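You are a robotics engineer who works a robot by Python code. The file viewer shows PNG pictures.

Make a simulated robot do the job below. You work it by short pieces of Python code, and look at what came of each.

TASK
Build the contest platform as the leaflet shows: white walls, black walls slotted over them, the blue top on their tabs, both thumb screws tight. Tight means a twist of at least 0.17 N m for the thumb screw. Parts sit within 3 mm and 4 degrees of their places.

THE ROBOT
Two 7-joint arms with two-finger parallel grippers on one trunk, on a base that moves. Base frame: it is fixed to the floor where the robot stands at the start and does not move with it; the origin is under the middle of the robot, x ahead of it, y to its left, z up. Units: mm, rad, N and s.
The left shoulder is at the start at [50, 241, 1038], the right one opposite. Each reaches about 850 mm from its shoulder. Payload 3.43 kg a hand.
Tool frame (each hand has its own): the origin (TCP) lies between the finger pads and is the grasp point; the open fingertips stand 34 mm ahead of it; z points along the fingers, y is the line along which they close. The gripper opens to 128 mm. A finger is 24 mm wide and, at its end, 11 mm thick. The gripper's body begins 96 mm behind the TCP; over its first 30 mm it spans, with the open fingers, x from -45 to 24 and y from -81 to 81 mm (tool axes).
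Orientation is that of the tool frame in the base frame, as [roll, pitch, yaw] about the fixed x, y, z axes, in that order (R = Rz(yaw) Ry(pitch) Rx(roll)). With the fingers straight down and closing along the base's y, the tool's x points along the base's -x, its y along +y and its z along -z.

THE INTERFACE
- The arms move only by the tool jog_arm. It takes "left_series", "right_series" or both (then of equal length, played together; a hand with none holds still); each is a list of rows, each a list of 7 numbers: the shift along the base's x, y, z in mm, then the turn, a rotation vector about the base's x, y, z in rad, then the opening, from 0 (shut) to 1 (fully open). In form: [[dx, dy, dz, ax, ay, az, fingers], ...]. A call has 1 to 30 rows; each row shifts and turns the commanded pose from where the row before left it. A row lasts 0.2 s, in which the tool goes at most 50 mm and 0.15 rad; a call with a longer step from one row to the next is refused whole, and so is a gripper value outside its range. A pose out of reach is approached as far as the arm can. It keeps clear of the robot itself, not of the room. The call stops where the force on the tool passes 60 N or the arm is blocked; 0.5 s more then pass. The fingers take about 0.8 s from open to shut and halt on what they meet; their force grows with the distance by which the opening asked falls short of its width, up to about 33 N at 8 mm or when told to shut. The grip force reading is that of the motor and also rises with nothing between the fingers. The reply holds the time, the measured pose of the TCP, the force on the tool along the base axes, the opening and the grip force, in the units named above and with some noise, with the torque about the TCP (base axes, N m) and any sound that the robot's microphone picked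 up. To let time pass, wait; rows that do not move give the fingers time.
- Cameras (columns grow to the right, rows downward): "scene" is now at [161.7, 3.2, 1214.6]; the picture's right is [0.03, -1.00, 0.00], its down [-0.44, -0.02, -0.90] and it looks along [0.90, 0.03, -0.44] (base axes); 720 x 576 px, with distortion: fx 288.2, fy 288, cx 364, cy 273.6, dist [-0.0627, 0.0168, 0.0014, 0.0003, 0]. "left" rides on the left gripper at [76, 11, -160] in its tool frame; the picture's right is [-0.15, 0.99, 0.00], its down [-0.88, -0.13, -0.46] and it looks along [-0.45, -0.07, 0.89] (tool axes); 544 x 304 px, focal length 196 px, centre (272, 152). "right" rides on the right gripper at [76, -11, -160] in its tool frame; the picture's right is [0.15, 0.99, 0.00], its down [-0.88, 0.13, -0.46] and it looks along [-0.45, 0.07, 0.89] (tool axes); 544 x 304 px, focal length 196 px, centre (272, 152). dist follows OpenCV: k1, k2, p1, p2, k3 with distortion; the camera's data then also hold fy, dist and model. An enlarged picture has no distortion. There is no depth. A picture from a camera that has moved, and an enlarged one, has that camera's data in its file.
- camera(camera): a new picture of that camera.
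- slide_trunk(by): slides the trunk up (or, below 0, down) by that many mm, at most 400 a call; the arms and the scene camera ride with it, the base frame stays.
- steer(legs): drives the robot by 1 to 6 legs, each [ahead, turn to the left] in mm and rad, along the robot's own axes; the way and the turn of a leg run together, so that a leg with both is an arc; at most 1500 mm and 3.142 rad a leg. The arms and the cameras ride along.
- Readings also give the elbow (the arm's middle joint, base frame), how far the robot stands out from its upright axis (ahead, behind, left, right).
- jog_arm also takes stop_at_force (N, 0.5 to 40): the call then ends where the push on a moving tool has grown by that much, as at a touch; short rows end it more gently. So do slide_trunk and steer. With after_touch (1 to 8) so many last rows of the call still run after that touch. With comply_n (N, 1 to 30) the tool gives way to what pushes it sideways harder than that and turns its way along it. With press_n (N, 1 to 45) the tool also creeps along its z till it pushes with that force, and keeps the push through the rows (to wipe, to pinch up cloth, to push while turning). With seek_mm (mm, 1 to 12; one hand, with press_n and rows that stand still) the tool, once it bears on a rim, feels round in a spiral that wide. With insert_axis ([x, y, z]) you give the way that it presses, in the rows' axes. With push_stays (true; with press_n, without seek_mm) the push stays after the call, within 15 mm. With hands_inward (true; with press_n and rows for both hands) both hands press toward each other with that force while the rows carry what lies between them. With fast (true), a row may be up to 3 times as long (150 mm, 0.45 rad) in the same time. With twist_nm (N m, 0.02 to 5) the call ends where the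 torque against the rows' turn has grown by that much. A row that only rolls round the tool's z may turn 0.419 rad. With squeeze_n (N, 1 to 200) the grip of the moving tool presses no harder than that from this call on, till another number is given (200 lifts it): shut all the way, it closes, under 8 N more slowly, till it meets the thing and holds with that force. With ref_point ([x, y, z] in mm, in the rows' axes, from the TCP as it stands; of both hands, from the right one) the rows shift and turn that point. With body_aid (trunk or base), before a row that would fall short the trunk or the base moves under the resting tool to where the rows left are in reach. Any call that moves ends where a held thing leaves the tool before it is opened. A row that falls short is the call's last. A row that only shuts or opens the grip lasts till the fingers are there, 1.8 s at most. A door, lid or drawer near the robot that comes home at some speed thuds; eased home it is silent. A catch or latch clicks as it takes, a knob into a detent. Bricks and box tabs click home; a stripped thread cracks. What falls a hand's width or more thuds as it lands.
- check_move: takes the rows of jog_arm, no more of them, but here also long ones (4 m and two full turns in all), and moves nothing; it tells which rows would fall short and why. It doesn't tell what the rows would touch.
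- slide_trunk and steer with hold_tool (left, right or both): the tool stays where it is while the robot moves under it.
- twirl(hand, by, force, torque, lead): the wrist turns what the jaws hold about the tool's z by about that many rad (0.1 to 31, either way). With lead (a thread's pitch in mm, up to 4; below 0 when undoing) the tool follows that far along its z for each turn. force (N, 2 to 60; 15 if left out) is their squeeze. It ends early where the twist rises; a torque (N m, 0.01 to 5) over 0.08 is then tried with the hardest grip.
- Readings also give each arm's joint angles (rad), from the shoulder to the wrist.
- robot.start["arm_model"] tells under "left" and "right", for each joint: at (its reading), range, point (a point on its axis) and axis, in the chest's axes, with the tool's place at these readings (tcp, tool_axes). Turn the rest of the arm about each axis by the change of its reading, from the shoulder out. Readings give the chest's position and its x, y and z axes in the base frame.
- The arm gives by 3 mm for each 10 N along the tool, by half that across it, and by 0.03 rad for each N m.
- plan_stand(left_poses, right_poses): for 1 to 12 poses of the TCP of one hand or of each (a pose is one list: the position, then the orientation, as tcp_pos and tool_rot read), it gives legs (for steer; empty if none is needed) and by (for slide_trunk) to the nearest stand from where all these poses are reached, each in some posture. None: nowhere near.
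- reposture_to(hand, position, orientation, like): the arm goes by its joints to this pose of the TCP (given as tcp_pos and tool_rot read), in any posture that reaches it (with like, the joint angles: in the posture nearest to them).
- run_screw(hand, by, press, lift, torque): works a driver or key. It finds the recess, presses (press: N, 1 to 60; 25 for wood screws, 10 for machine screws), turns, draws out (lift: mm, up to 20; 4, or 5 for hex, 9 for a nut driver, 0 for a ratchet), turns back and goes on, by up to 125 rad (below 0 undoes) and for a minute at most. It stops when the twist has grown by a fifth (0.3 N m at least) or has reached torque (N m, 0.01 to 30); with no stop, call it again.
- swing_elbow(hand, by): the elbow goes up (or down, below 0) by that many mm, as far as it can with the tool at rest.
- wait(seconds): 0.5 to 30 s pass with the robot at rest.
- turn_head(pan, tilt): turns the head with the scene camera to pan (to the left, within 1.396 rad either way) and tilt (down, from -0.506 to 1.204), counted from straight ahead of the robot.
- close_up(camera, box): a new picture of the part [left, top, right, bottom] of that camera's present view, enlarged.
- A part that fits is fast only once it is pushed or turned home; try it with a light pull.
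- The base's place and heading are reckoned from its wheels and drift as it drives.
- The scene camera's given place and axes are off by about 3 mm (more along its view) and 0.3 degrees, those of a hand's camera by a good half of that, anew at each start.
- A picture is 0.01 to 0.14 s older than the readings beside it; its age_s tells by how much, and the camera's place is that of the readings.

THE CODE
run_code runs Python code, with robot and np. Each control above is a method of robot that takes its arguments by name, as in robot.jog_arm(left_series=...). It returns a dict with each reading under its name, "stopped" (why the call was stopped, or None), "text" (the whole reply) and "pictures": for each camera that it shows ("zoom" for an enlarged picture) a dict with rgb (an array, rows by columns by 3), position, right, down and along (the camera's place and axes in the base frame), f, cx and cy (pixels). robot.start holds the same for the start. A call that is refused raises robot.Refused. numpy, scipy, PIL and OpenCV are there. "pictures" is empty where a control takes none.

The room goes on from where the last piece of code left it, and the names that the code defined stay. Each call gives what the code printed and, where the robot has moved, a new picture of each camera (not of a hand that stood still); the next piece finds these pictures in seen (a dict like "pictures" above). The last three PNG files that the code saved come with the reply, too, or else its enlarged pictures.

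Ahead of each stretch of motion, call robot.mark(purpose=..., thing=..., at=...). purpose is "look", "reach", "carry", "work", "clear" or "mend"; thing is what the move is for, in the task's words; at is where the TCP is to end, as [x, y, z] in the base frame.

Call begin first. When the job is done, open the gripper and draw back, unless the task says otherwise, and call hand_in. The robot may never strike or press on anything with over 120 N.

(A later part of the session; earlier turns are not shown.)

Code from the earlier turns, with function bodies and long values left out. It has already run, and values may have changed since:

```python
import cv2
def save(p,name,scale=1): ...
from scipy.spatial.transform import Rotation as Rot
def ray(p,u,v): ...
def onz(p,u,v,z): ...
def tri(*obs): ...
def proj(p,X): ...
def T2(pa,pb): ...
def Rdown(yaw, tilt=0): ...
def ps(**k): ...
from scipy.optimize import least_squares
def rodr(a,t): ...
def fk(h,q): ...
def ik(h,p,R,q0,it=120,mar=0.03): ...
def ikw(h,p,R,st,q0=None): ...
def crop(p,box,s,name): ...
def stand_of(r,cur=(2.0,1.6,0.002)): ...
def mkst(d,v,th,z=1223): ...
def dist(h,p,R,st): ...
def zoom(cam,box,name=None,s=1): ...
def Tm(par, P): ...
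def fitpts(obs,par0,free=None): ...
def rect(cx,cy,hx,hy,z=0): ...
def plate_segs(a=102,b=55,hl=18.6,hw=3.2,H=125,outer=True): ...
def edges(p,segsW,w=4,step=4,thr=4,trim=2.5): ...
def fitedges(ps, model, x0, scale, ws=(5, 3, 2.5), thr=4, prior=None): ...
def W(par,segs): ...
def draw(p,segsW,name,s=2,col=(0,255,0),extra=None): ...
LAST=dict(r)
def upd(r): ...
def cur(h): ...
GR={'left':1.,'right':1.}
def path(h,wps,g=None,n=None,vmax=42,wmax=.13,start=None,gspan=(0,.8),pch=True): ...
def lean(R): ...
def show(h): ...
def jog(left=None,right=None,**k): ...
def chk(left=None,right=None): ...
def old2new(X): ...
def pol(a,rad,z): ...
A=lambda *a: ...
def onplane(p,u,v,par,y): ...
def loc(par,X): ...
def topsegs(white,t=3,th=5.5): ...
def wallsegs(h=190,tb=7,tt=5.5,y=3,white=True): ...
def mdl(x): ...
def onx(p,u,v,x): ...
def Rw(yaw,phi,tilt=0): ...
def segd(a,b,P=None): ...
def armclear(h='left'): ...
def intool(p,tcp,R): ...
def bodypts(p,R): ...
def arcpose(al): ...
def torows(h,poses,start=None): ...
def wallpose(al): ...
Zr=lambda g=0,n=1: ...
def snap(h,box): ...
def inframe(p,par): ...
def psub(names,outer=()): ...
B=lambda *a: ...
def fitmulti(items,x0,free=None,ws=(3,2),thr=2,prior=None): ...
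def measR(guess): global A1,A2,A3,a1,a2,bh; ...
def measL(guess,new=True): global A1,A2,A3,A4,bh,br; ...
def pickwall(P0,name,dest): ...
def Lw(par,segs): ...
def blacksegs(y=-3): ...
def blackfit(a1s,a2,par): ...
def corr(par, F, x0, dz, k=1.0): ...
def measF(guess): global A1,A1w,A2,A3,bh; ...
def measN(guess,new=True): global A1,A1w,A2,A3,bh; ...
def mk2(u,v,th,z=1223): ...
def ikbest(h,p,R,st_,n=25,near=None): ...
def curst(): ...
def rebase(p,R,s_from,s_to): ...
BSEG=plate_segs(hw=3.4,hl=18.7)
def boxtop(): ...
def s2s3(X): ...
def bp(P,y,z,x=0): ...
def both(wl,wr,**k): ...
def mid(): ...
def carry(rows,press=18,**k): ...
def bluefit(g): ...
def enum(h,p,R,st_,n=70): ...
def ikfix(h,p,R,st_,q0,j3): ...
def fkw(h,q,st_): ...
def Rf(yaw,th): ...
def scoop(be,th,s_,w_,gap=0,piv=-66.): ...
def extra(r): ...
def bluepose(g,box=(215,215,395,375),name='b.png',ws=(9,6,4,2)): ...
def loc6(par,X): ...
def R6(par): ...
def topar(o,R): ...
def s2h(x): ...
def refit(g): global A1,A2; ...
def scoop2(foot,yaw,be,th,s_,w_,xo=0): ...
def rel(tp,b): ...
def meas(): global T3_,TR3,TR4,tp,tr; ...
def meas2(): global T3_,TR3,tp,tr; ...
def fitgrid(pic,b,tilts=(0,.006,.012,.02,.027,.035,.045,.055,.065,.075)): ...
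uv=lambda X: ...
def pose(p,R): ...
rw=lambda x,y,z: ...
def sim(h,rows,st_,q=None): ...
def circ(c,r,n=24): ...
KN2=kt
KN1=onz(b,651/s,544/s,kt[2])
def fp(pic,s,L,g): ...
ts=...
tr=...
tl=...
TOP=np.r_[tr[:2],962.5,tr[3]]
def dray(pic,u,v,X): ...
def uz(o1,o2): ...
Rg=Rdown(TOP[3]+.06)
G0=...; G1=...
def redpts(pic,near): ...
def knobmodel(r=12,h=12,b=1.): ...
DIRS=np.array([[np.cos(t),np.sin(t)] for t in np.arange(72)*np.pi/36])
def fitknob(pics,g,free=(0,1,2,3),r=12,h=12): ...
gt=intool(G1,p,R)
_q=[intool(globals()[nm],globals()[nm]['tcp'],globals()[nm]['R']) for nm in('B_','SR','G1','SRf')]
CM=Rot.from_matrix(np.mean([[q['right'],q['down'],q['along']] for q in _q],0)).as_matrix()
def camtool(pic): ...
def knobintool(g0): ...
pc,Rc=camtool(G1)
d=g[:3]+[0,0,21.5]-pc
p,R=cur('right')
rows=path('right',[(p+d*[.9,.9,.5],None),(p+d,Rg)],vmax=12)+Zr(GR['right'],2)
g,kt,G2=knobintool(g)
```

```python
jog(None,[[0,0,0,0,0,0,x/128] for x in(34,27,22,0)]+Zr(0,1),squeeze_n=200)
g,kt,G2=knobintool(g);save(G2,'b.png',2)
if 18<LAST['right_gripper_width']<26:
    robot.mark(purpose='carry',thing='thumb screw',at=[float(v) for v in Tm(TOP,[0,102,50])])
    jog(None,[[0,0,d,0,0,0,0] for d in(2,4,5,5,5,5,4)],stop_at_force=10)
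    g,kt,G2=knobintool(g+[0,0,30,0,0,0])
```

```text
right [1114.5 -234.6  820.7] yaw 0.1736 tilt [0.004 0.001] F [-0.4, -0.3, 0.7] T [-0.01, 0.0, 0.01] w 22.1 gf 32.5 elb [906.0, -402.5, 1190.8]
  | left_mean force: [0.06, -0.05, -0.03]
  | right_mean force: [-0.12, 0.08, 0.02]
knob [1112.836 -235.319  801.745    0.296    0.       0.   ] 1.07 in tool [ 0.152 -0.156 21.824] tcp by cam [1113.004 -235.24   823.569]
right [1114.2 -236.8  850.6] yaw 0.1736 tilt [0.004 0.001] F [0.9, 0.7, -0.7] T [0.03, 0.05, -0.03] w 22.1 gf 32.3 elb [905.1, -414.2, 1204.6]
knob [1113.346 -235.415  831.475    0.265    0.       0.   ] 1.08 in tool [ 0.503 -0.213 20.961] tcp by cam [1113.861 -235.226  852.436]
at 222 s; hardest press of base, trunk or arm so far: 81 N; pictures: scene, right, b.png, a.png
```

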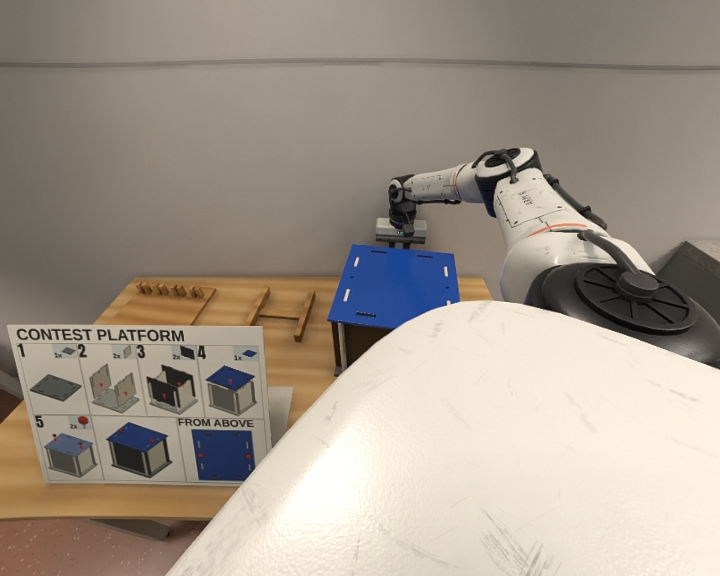

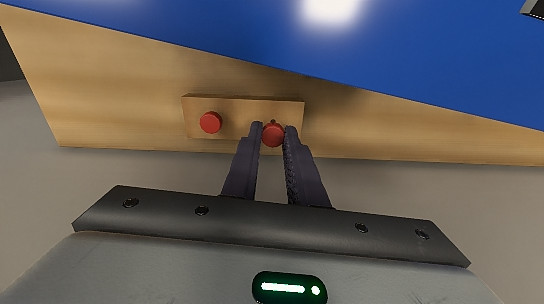

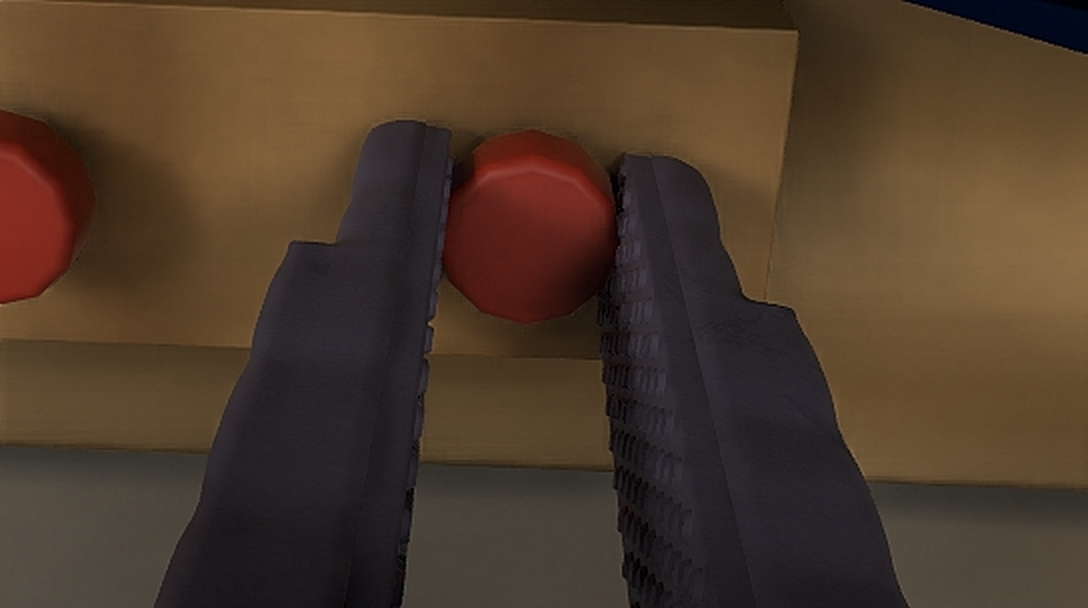

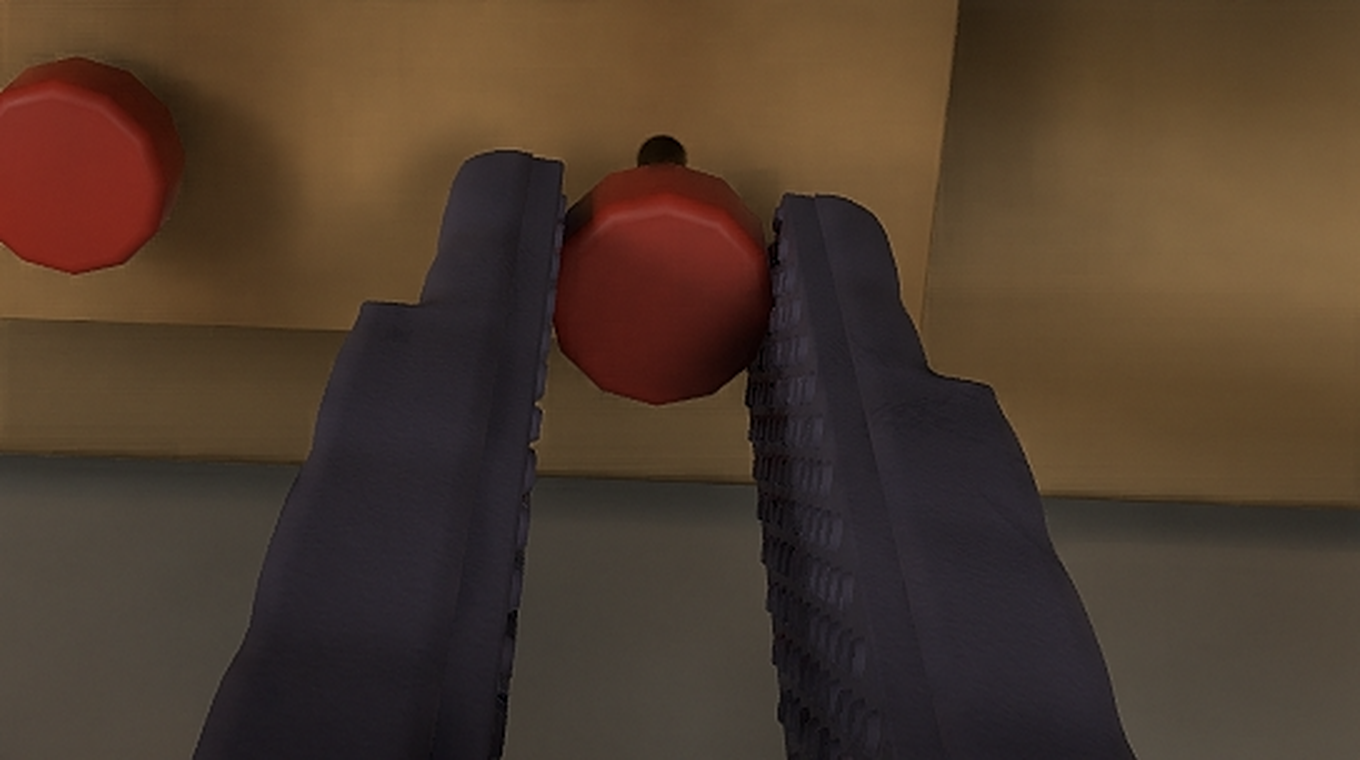

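```python
wps=[(Tm(TOP,[186,13,10]),Rg),(Tm(TOP,[165,24,78]),Rg),(Tm(TOP,[100,55,95]),Rg),(Tm(TOP,[15,95,86]),Rg),(Tm(TOP,[0,102,70]),Rg)]
rows=path('right',wps,vmax=34)+Zr(0,2)
if 'every row' in chk(None,rows):
    r=jog(None,rows);print(LAST['right_joint angles'],loc(TOP,cur('right')[0]),[l for l in r['text'].split('\n') if 'allow' in l])
    H1=snap('right',[0,0,544,304]);pc,Rc=camtool(H1)
    g,kt,G2=knobintool(np.r_[pc+Rc.apply(kt),.28,0,0])
    A1=zoom('scene',[330,245,378,290],'b.png',1.5)
    L1=snap('left',[225,112,275,140]);save(L1,'c.png',2)
```

```text
every row is in reach
right [ 909.4 -161.9 1032.8] yaw 0.1666 tilt [0.003 0.003] F [-0.5, 0.0, -0.2] T [0.03, -0.02, 0.0] w 22.1 gf 32.7 elb [902.1, -462.3, 1242.3]
  | left_mean force: [-0.3, -0.27, 0.03]
  | right_mean force: [0.16, 0.1, -0.19]
[2.047, 1.433, -1.951, 1.796, -1.487, 1.642, -1.691] [  0.174 104.356  70.3  ] ["right joints allow a turn about the tool's z of: [4.538, -1.222]"]
knob [ 907.426 -161.326 1013.38     0.282    0.       0.   ] 0.71 in tool [ 0.236 -0.074 21.882] tcp by cam [ 907.63  -161.223 1035.263]
at 225 s; hardest press of base, trunk or arm so far: 81 N; pictures: scene, right, a.png, b.png, c.png
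```

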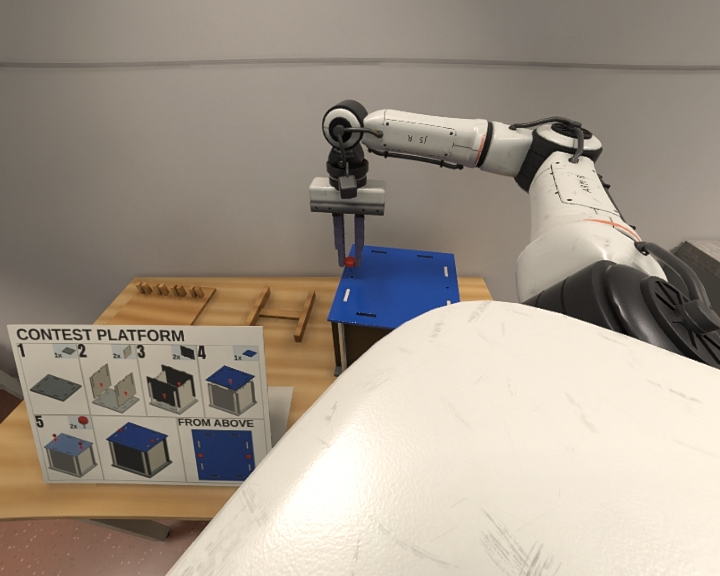

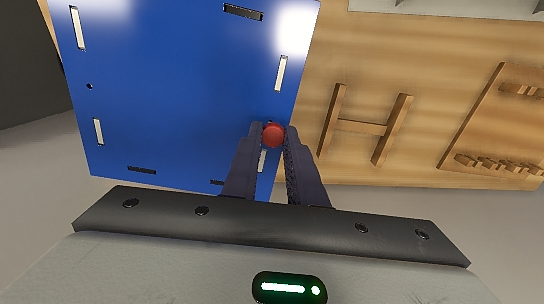

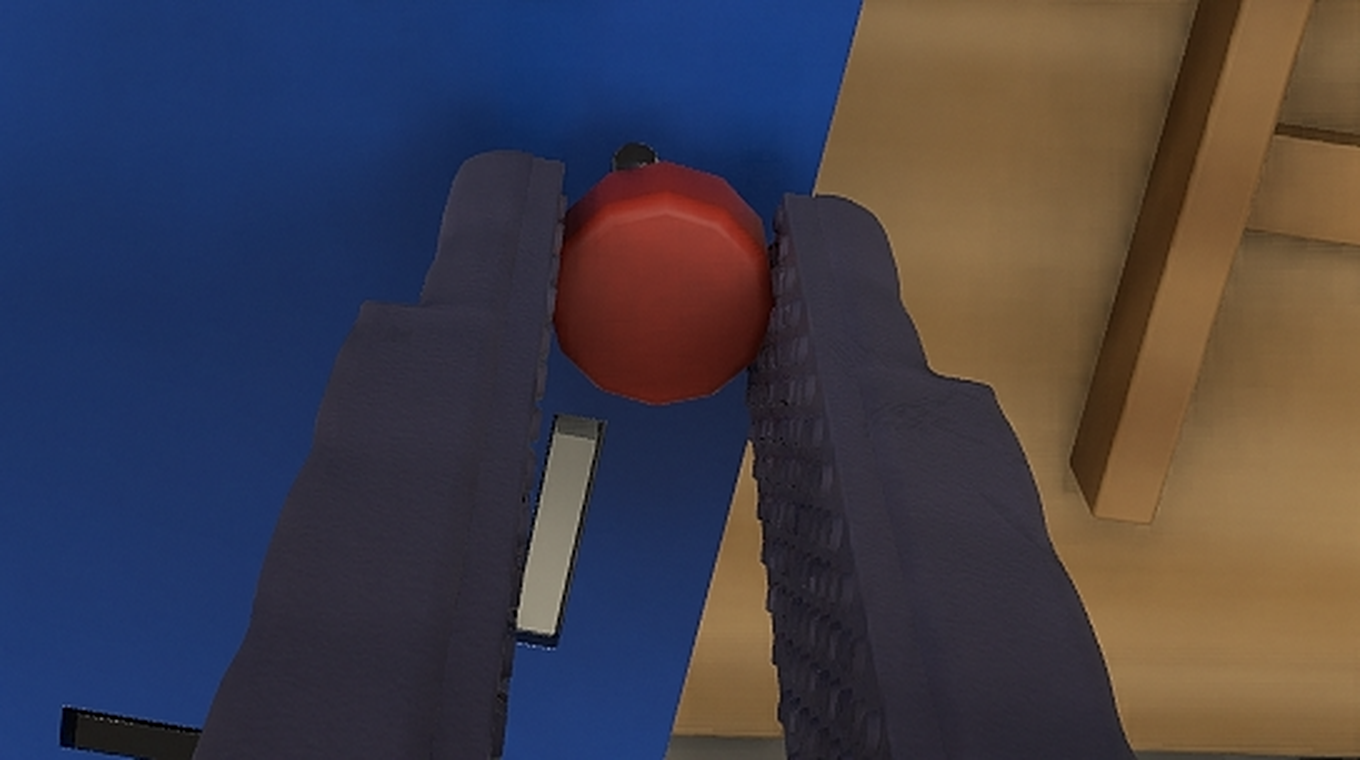

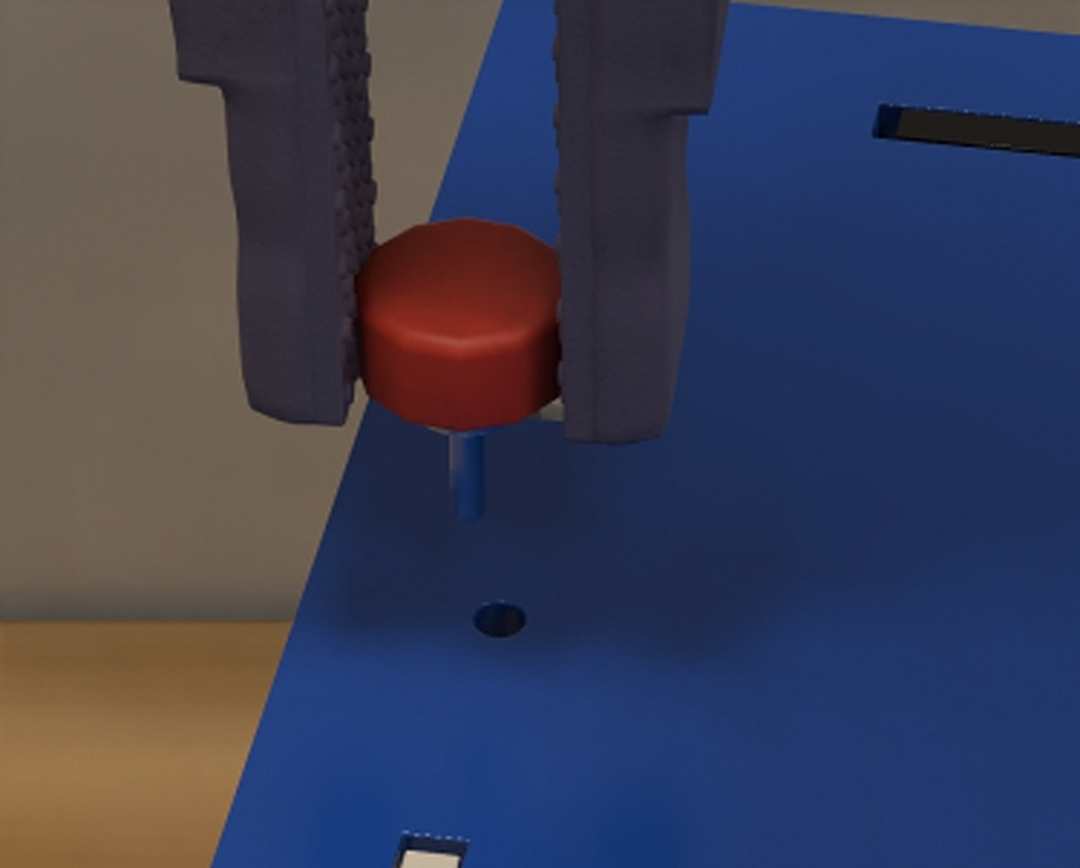

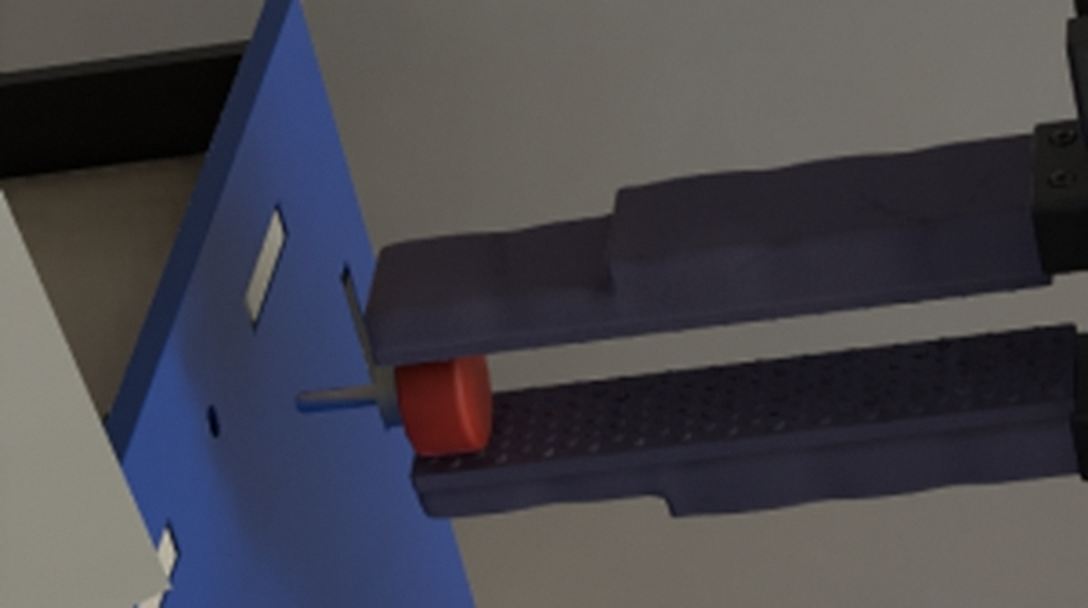

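```python
tip,e=tri((A1,470/1.5,511/1.5),(L1,299/2,402/2));hol,e2=tri((A1,499.5/1.5,619/1.5),(L1,213.5/2,421/2));top_,e3=tri((A1,464/1.5,283/1.5),(L1,476/2,391/2))
print(tip,e,hol,e2,'tip-hole',tip-hol,'knobtop-tip',top_-tip)
H2=snap('right',[55,0,330,190]);tr,e,n=fitmulti([(H2,BSEG)],tr,ws=(6,4,2,1.5));print(tr,e,n);draw(H2,W(tr,BSEG),'a.png',2.5)
print('knob - hole by right cam',g[:3]-Tm(tr,[0,102,0]),onz(G2,634/2.5,164/2.5,Tm(tr,[0,102,0])[2]),Tm(tr,[0,102,0]),'tool z',Rc.apply([0,0,1]))
```

```text
[ 906.612 -159.75   979.419] [2.34, 2.34] [ 908.29  -162.207  962.604] [2.34, 2.34] tip-hole [-1.678  2.457 16.815] knobtop-tip [-1.418 -0.986 32.77 ]
[ 920.387 -265.605  965.47     0.107   -0.003   -0.   ] 0.172 304
knob - hole by right cam [-2.041  2.866 48.218] [ 909.156 -164.232  965.162] [ 909.466 -164.192  965.162] tool z [ 0.001  0.    -1.   ]
at 225 s; hardest press of base, trunk or arm so far: 81 N; pictures: a.png
```

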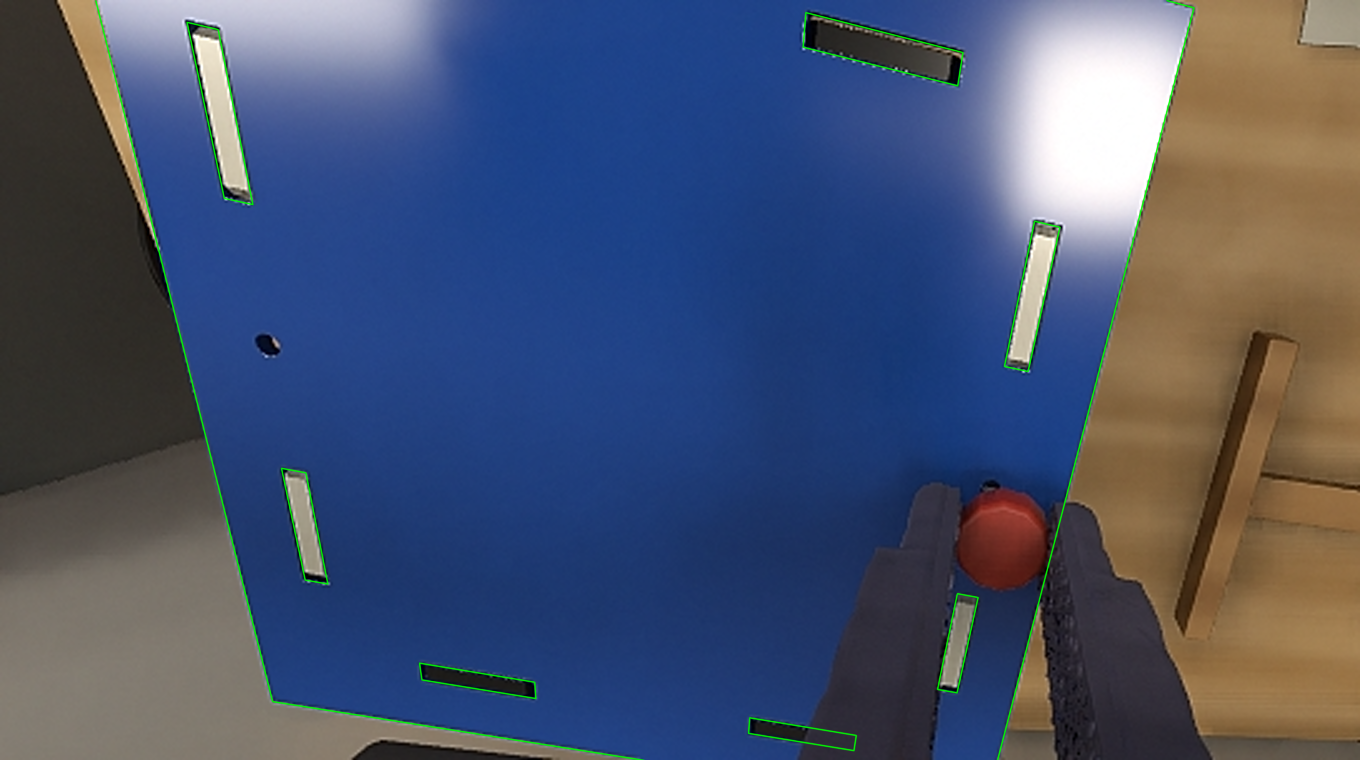

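```python
jog(None,[[.6,-.9,-2.5,0,0,0,0],[.7,-1.0,-4.5,0,0,0,0],[.3,-.5,-4.5,0,0,0,0],[0,0,-2,0,0,0,0]]+Zr(0,2))
def look(side):
    global g,kt,G2,A1,L1,pc,Rc
    pc,Rc=camtool(snap('right',[0,0,544,304]))
    g,kt,G2=knobintool(np.r_[pc+Rc.apply(kt),g[3],0,0])
    print('knob-hole',g[:3]-Tm(tr,[0,102*side,0]),'tcp-hole',pc-Tm(tr,[0,102*side,0]),'tool z',Rc.apply([0,0,1]))
    S_=robot.camera(camera='scene')['pictures']['scene'];u,v=proj(S_,Tm(ts,[0,102*side,14]))[0]
    A1=zoom('scene',[u-20,v-16,u+20,v+16],'b.png',1.5)
    S_=robot.camera(camera='left')['pictures']['left'];u,v=proj(S_,Tm(tl,[0,102*side,20]))[0]
    L1=snap('left',[u-18,v-10,u+18,v+10]);save(L1,'c.png',2)
look(1)
```

```text
right [ 911.  -165.1 1018.7] yaw 0.1666 tilt [0.004 0.001] F [-1.0, 0.0, -0.1] T [0.0, -0.01, -0.02] w 22.1 gf 32.1 elb [904.2, -466.7, 1239.3]
  | left_mean force: [0.33, -0.24, -0.34]
  | right_mean force: [0.36, 0.07, -0.09]
knob [ 908.528 -164.586  998.452    0.272    0.       0.   ] 0.67 in tool [ 0.147 -0.035 22.066] tcp by cam [ 908.686 -164.6   1020.519]
knob-hole [-0.939 -0.394 33.29 ] tcp-hole [-0.78  -0.409 55.356] tool z [-0.001  0.003 -1.   ]
at 227 s; hardest press of base, trunk or arm so far: 81 N; pictures: scene, right, a.png, b.png, c.png
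```

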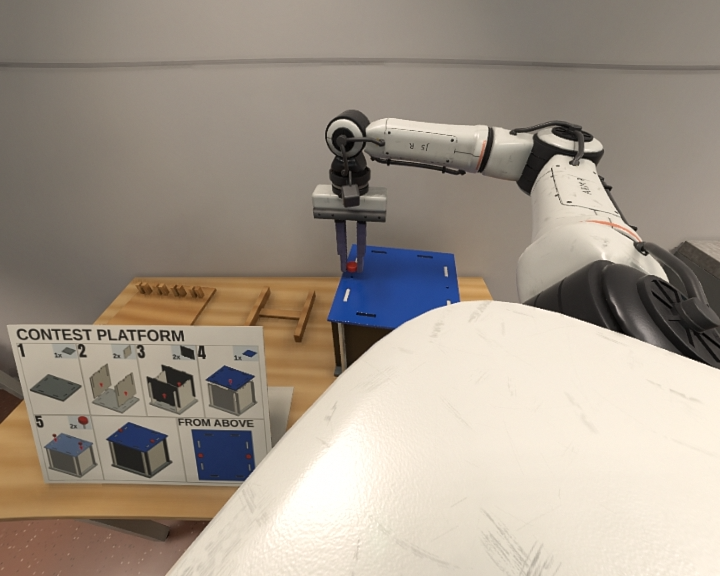

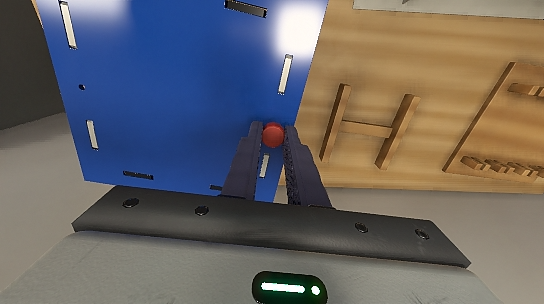

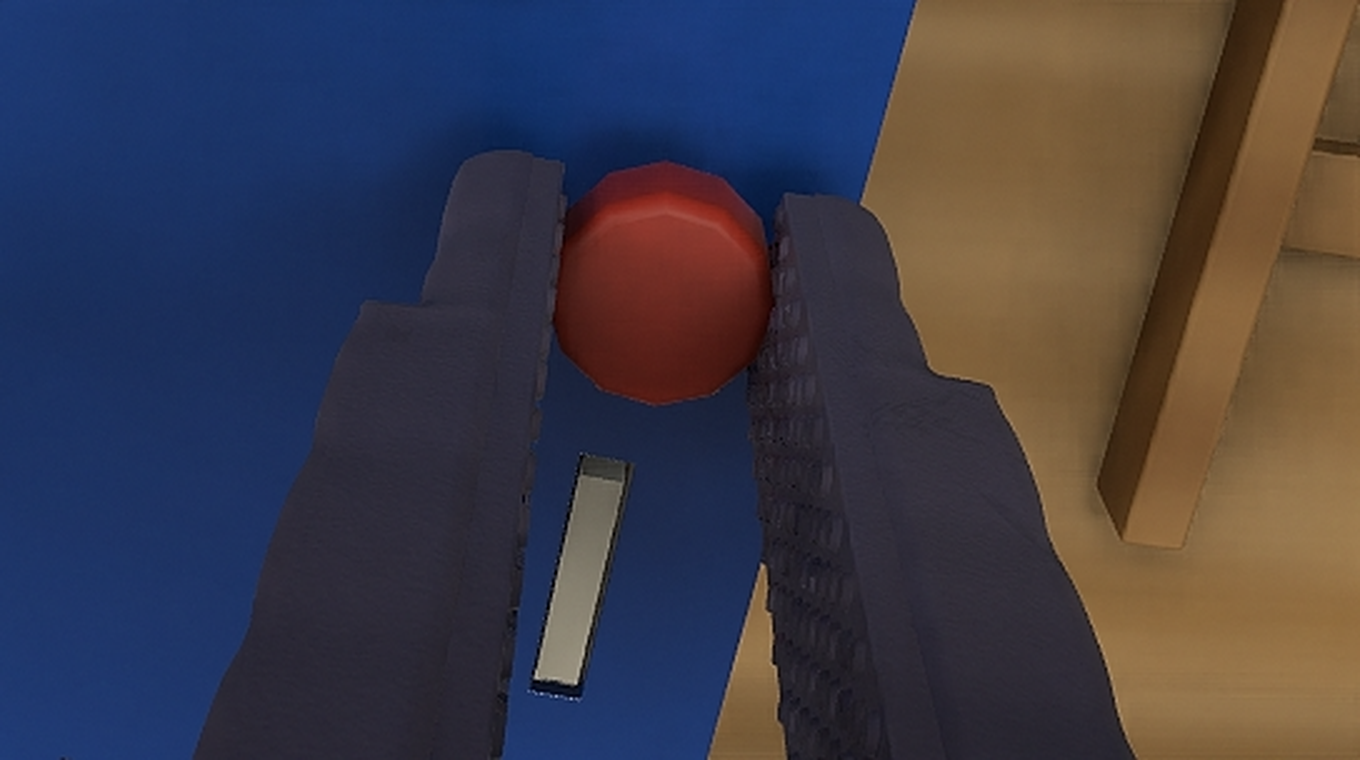

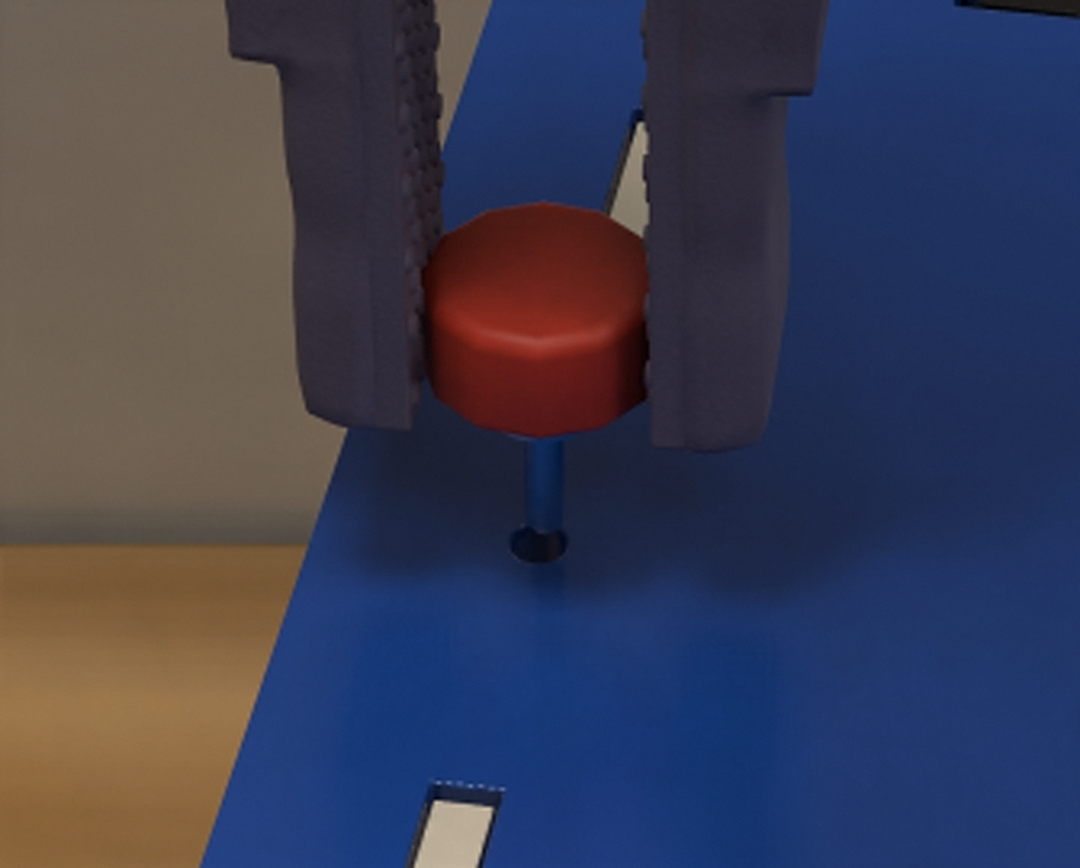

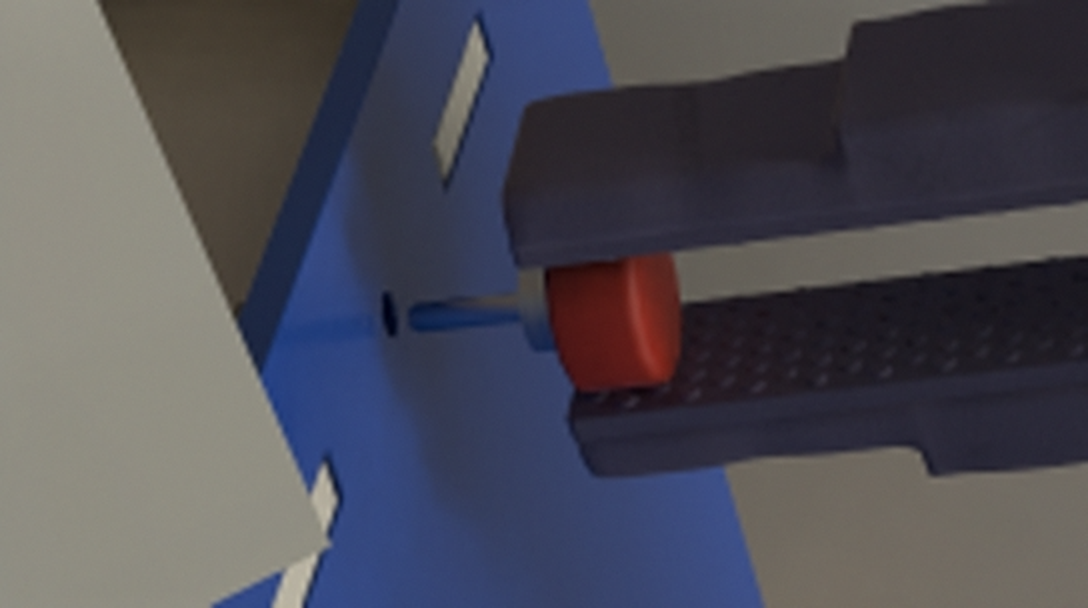

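```python
tip,e=tri((A1,545/1.5,521/1.5),(L1,412/2,316/2));hol,e2=tri((A1,539/1.5,543/1.5),(L1,390/2,314/2));print(tip-hol)
rows=[[.2,.4,-1.5,0,0,0,0]]+[[0,0,-d,0,0,0,0] for d in(1.5,2,2.5,2.5,2,1.2,1,1,1,1)]
r=jog(None,rows,stop_at_force=3)
look(1)
```

```text
[ 0.251 -0.681  2.776]
right [ 910.8 -165.  1002.7] yaw 0.1666 tilt [0.002 0.   ] F [0.6, -0.8, 0.8] T [-0.07, 0.0, 0.0] w 22.1 gf 32.1 elb [904.3, -463.3, 1235.9]
STOPPED stopped in row 11 (right hand): the force on the tool changed by as much as was asked; the commanded pose now lies on the row's line, as far along as the tool got
  | stopped in row 11 (right hand): the force on the tool changed by as much as was asked; the commanded pose now lies on the row's line, as far along as the tool got
knob [ 910.935 -166.094  982.738    0.275    0.       0.   ] 0.75 in tool [-0.044  0.003 22.462] tcp by cam [ 910.887 -166.091 1005.201]
knob-hole [ 1.469 -1.902 17.576] tcp-hole [ 1.421 -1.899 40.039] tool z [ 0.    -0.001 -1.   ]
at 229 s; hardest press of base, trunk or arm so far: 81 N; pictures: scene, right, a.png, b.png, c.png
```

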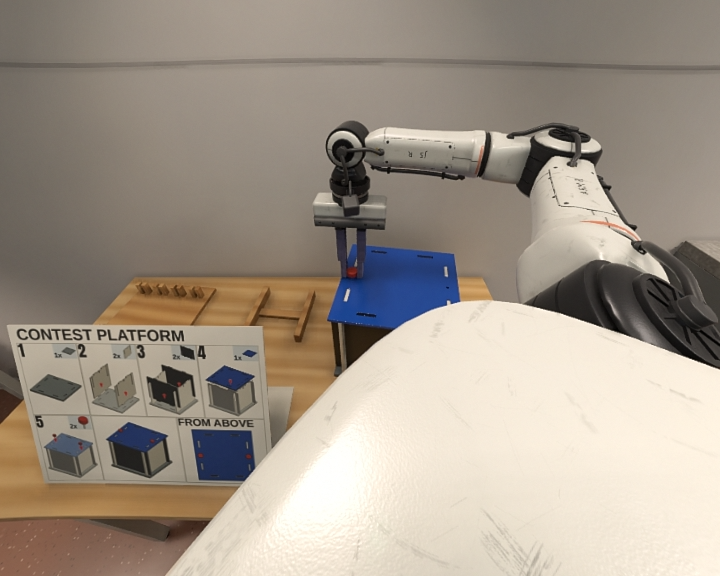

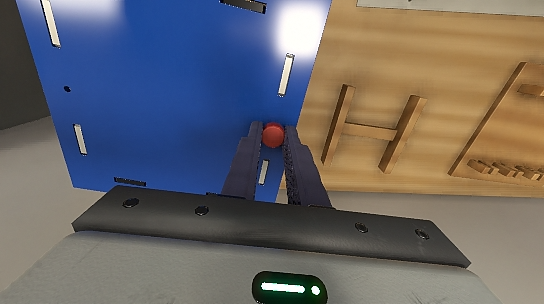

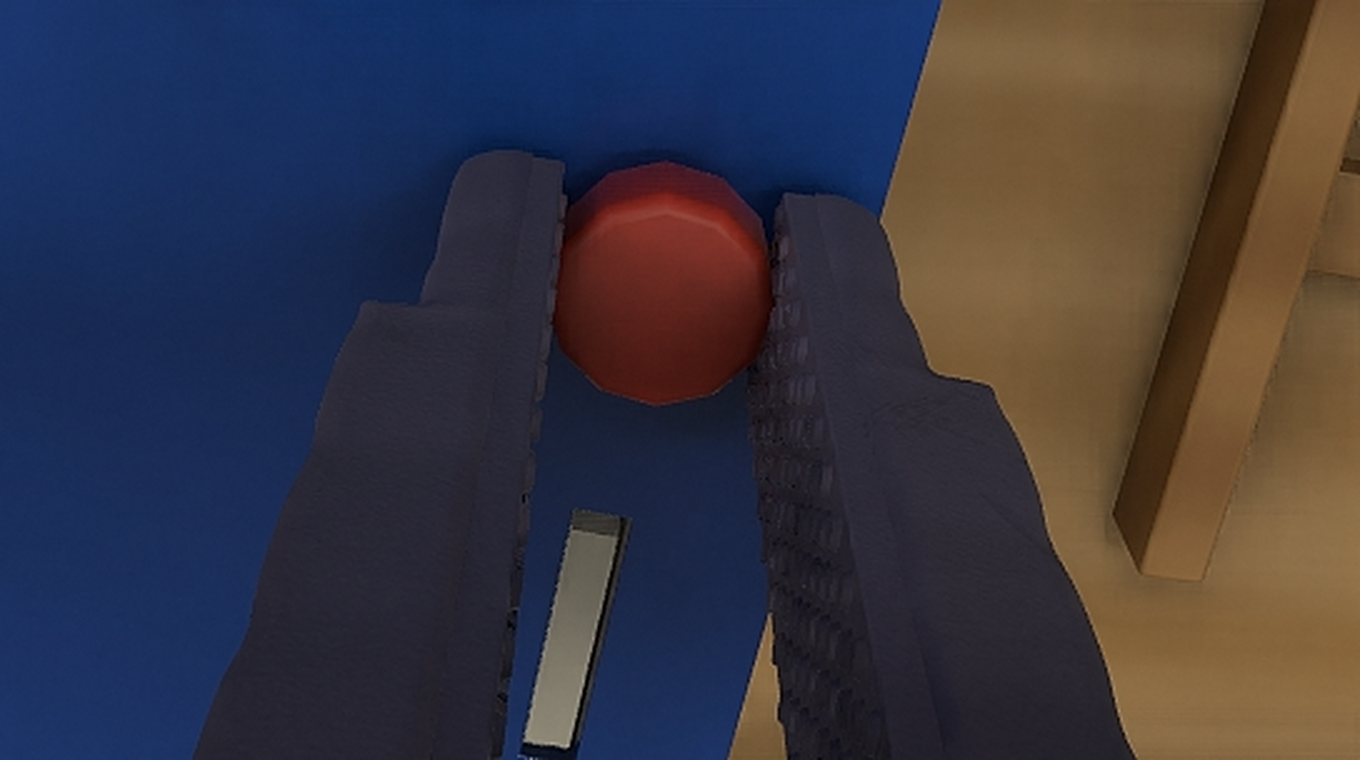

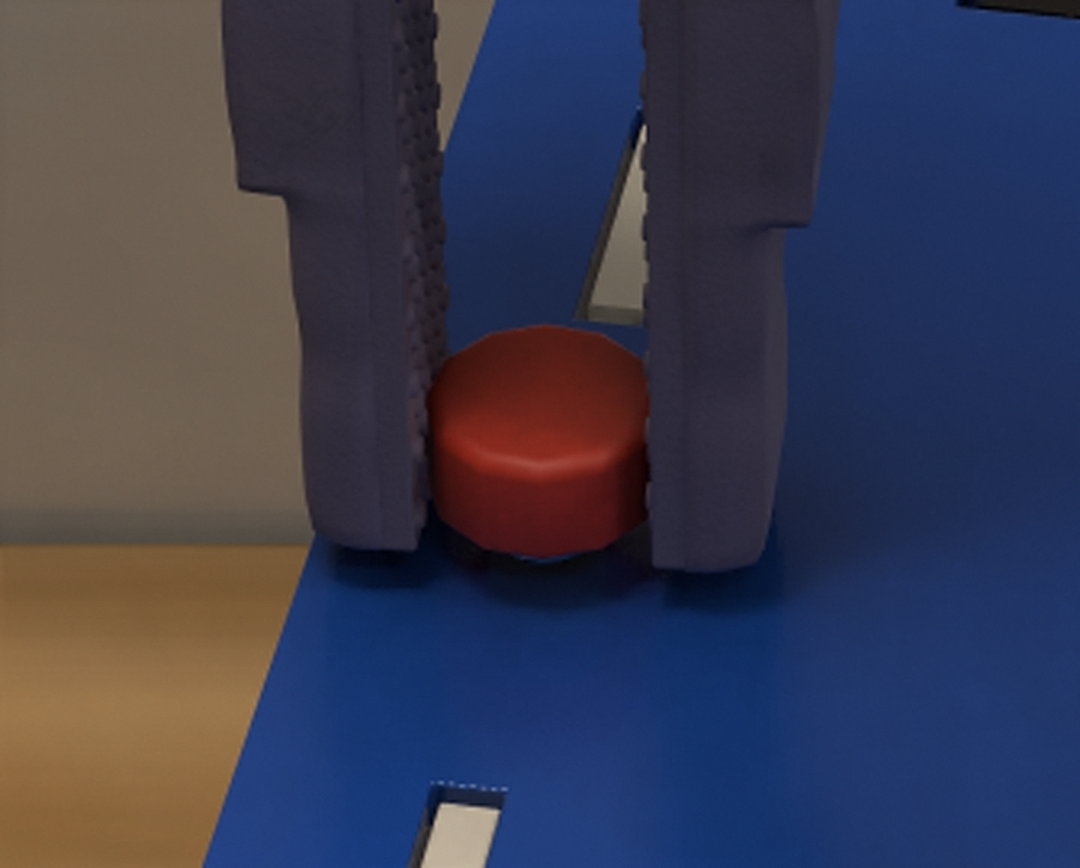

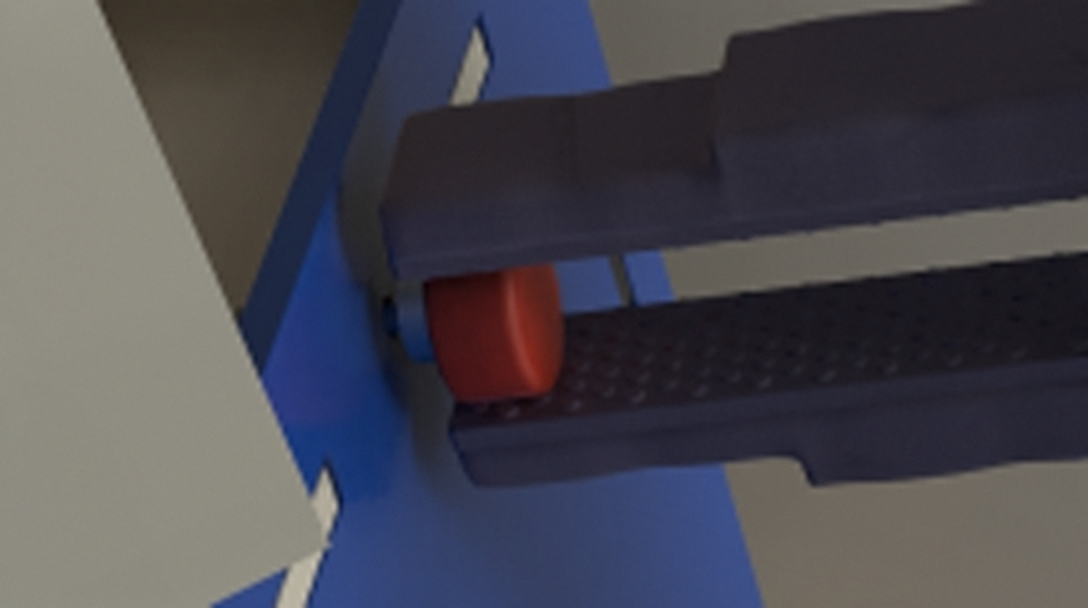

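```python
p,R=cur('right')
robot.mark(purpose='work',thing='thumb screw',at=[float(v) for v in p-[0,0,3]])
r=upd(robot.twirl(hand='right',by=31,force=15,torque=.25,lead=.7));print(r['text'])
def views(side):
    global A1,L1,G2
    S_=robot.camera(camera='scene')['pictures']['scene'];u,v=proj(S_,Tm(ts,[0,102*side,14]))[0]
    A1=zoom('scene',[u-20,v-16,u+20,v+16],'b.png',1.5)
    S_=robot.camera(camera='left')['pictures']['left'];u,v=proj(S_,Tm(tl,[0,102*side,20]))[0]
    L1=snap('left',[u-18,v-10,u+18,v+10]);save(L1,'c.png',2)
    G2=snap('right',[215,105,335,185]);save(G2,'a.png',2)
views(1)
```

```text
time_s: 292.4
left_tcp_pos: [381.6, 55.7, 1170.4]
left_tool_rot: [1.636, -0.001, 1.491]
left_contact_force: [0.6, -0.4, -0.5]
left_mean force: [-0.05, 0.11, -0.08]
left_ft_torque: [-0.02, -0.03, 0.0]
left_gripper_width: 128.2
left_finger_force: 0.0
left_joint angles: [1.993, 1.22, -2.19, 2.039, 0.302, 0.595, -0.368]
left_elbow: [-104.2, -79.6, 1264.1]
right_tcp_pos: [908.3, -164.5, 1000.2]
right_tool_rot: [-3.14, 0.0, -0.379]
right_contact_force: [-0.1, -0.6, -0.5]
right_mean force: [-0.4, -0.2, 0.07]
right_ft_torque: [-0.01, -0.04, -0.03]
right_gripper_width: 36.3
right_finger_force: 0.2
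right_joint angles: [0.738, 1.381, -0.588, 1.815, -1.672, 1.758, 1.995]
right_elbow: [899.7, -459.3, 1181.9]
trunk travel left (down, up): [-394.0, 7.0]
robot x, y, heading: [352.1, -397.6, 1.261]
stands out: [500.0, 280.0, 596.0, 606.0]
chest position: [350.5, -399.0, 1223.2]
chest axes: [[0.3041, 0.9526, 0.0], [-0.9526, 0.3041, 0.0], [0.0, 0.0, 1.0]]
head pan, tilt: [-1.002, 0.7]
hardest press of base, trunk or arm so far: 81 N
stops so far: 1
fingers rolled: 25.29
strokes: 10
stopped: the twist at the wrist rose to the torque asked for
at 292 s; hardest press of base, trunk or arm so far: 81 N; pictures: scene, right, b.png, c.png, a.png
```

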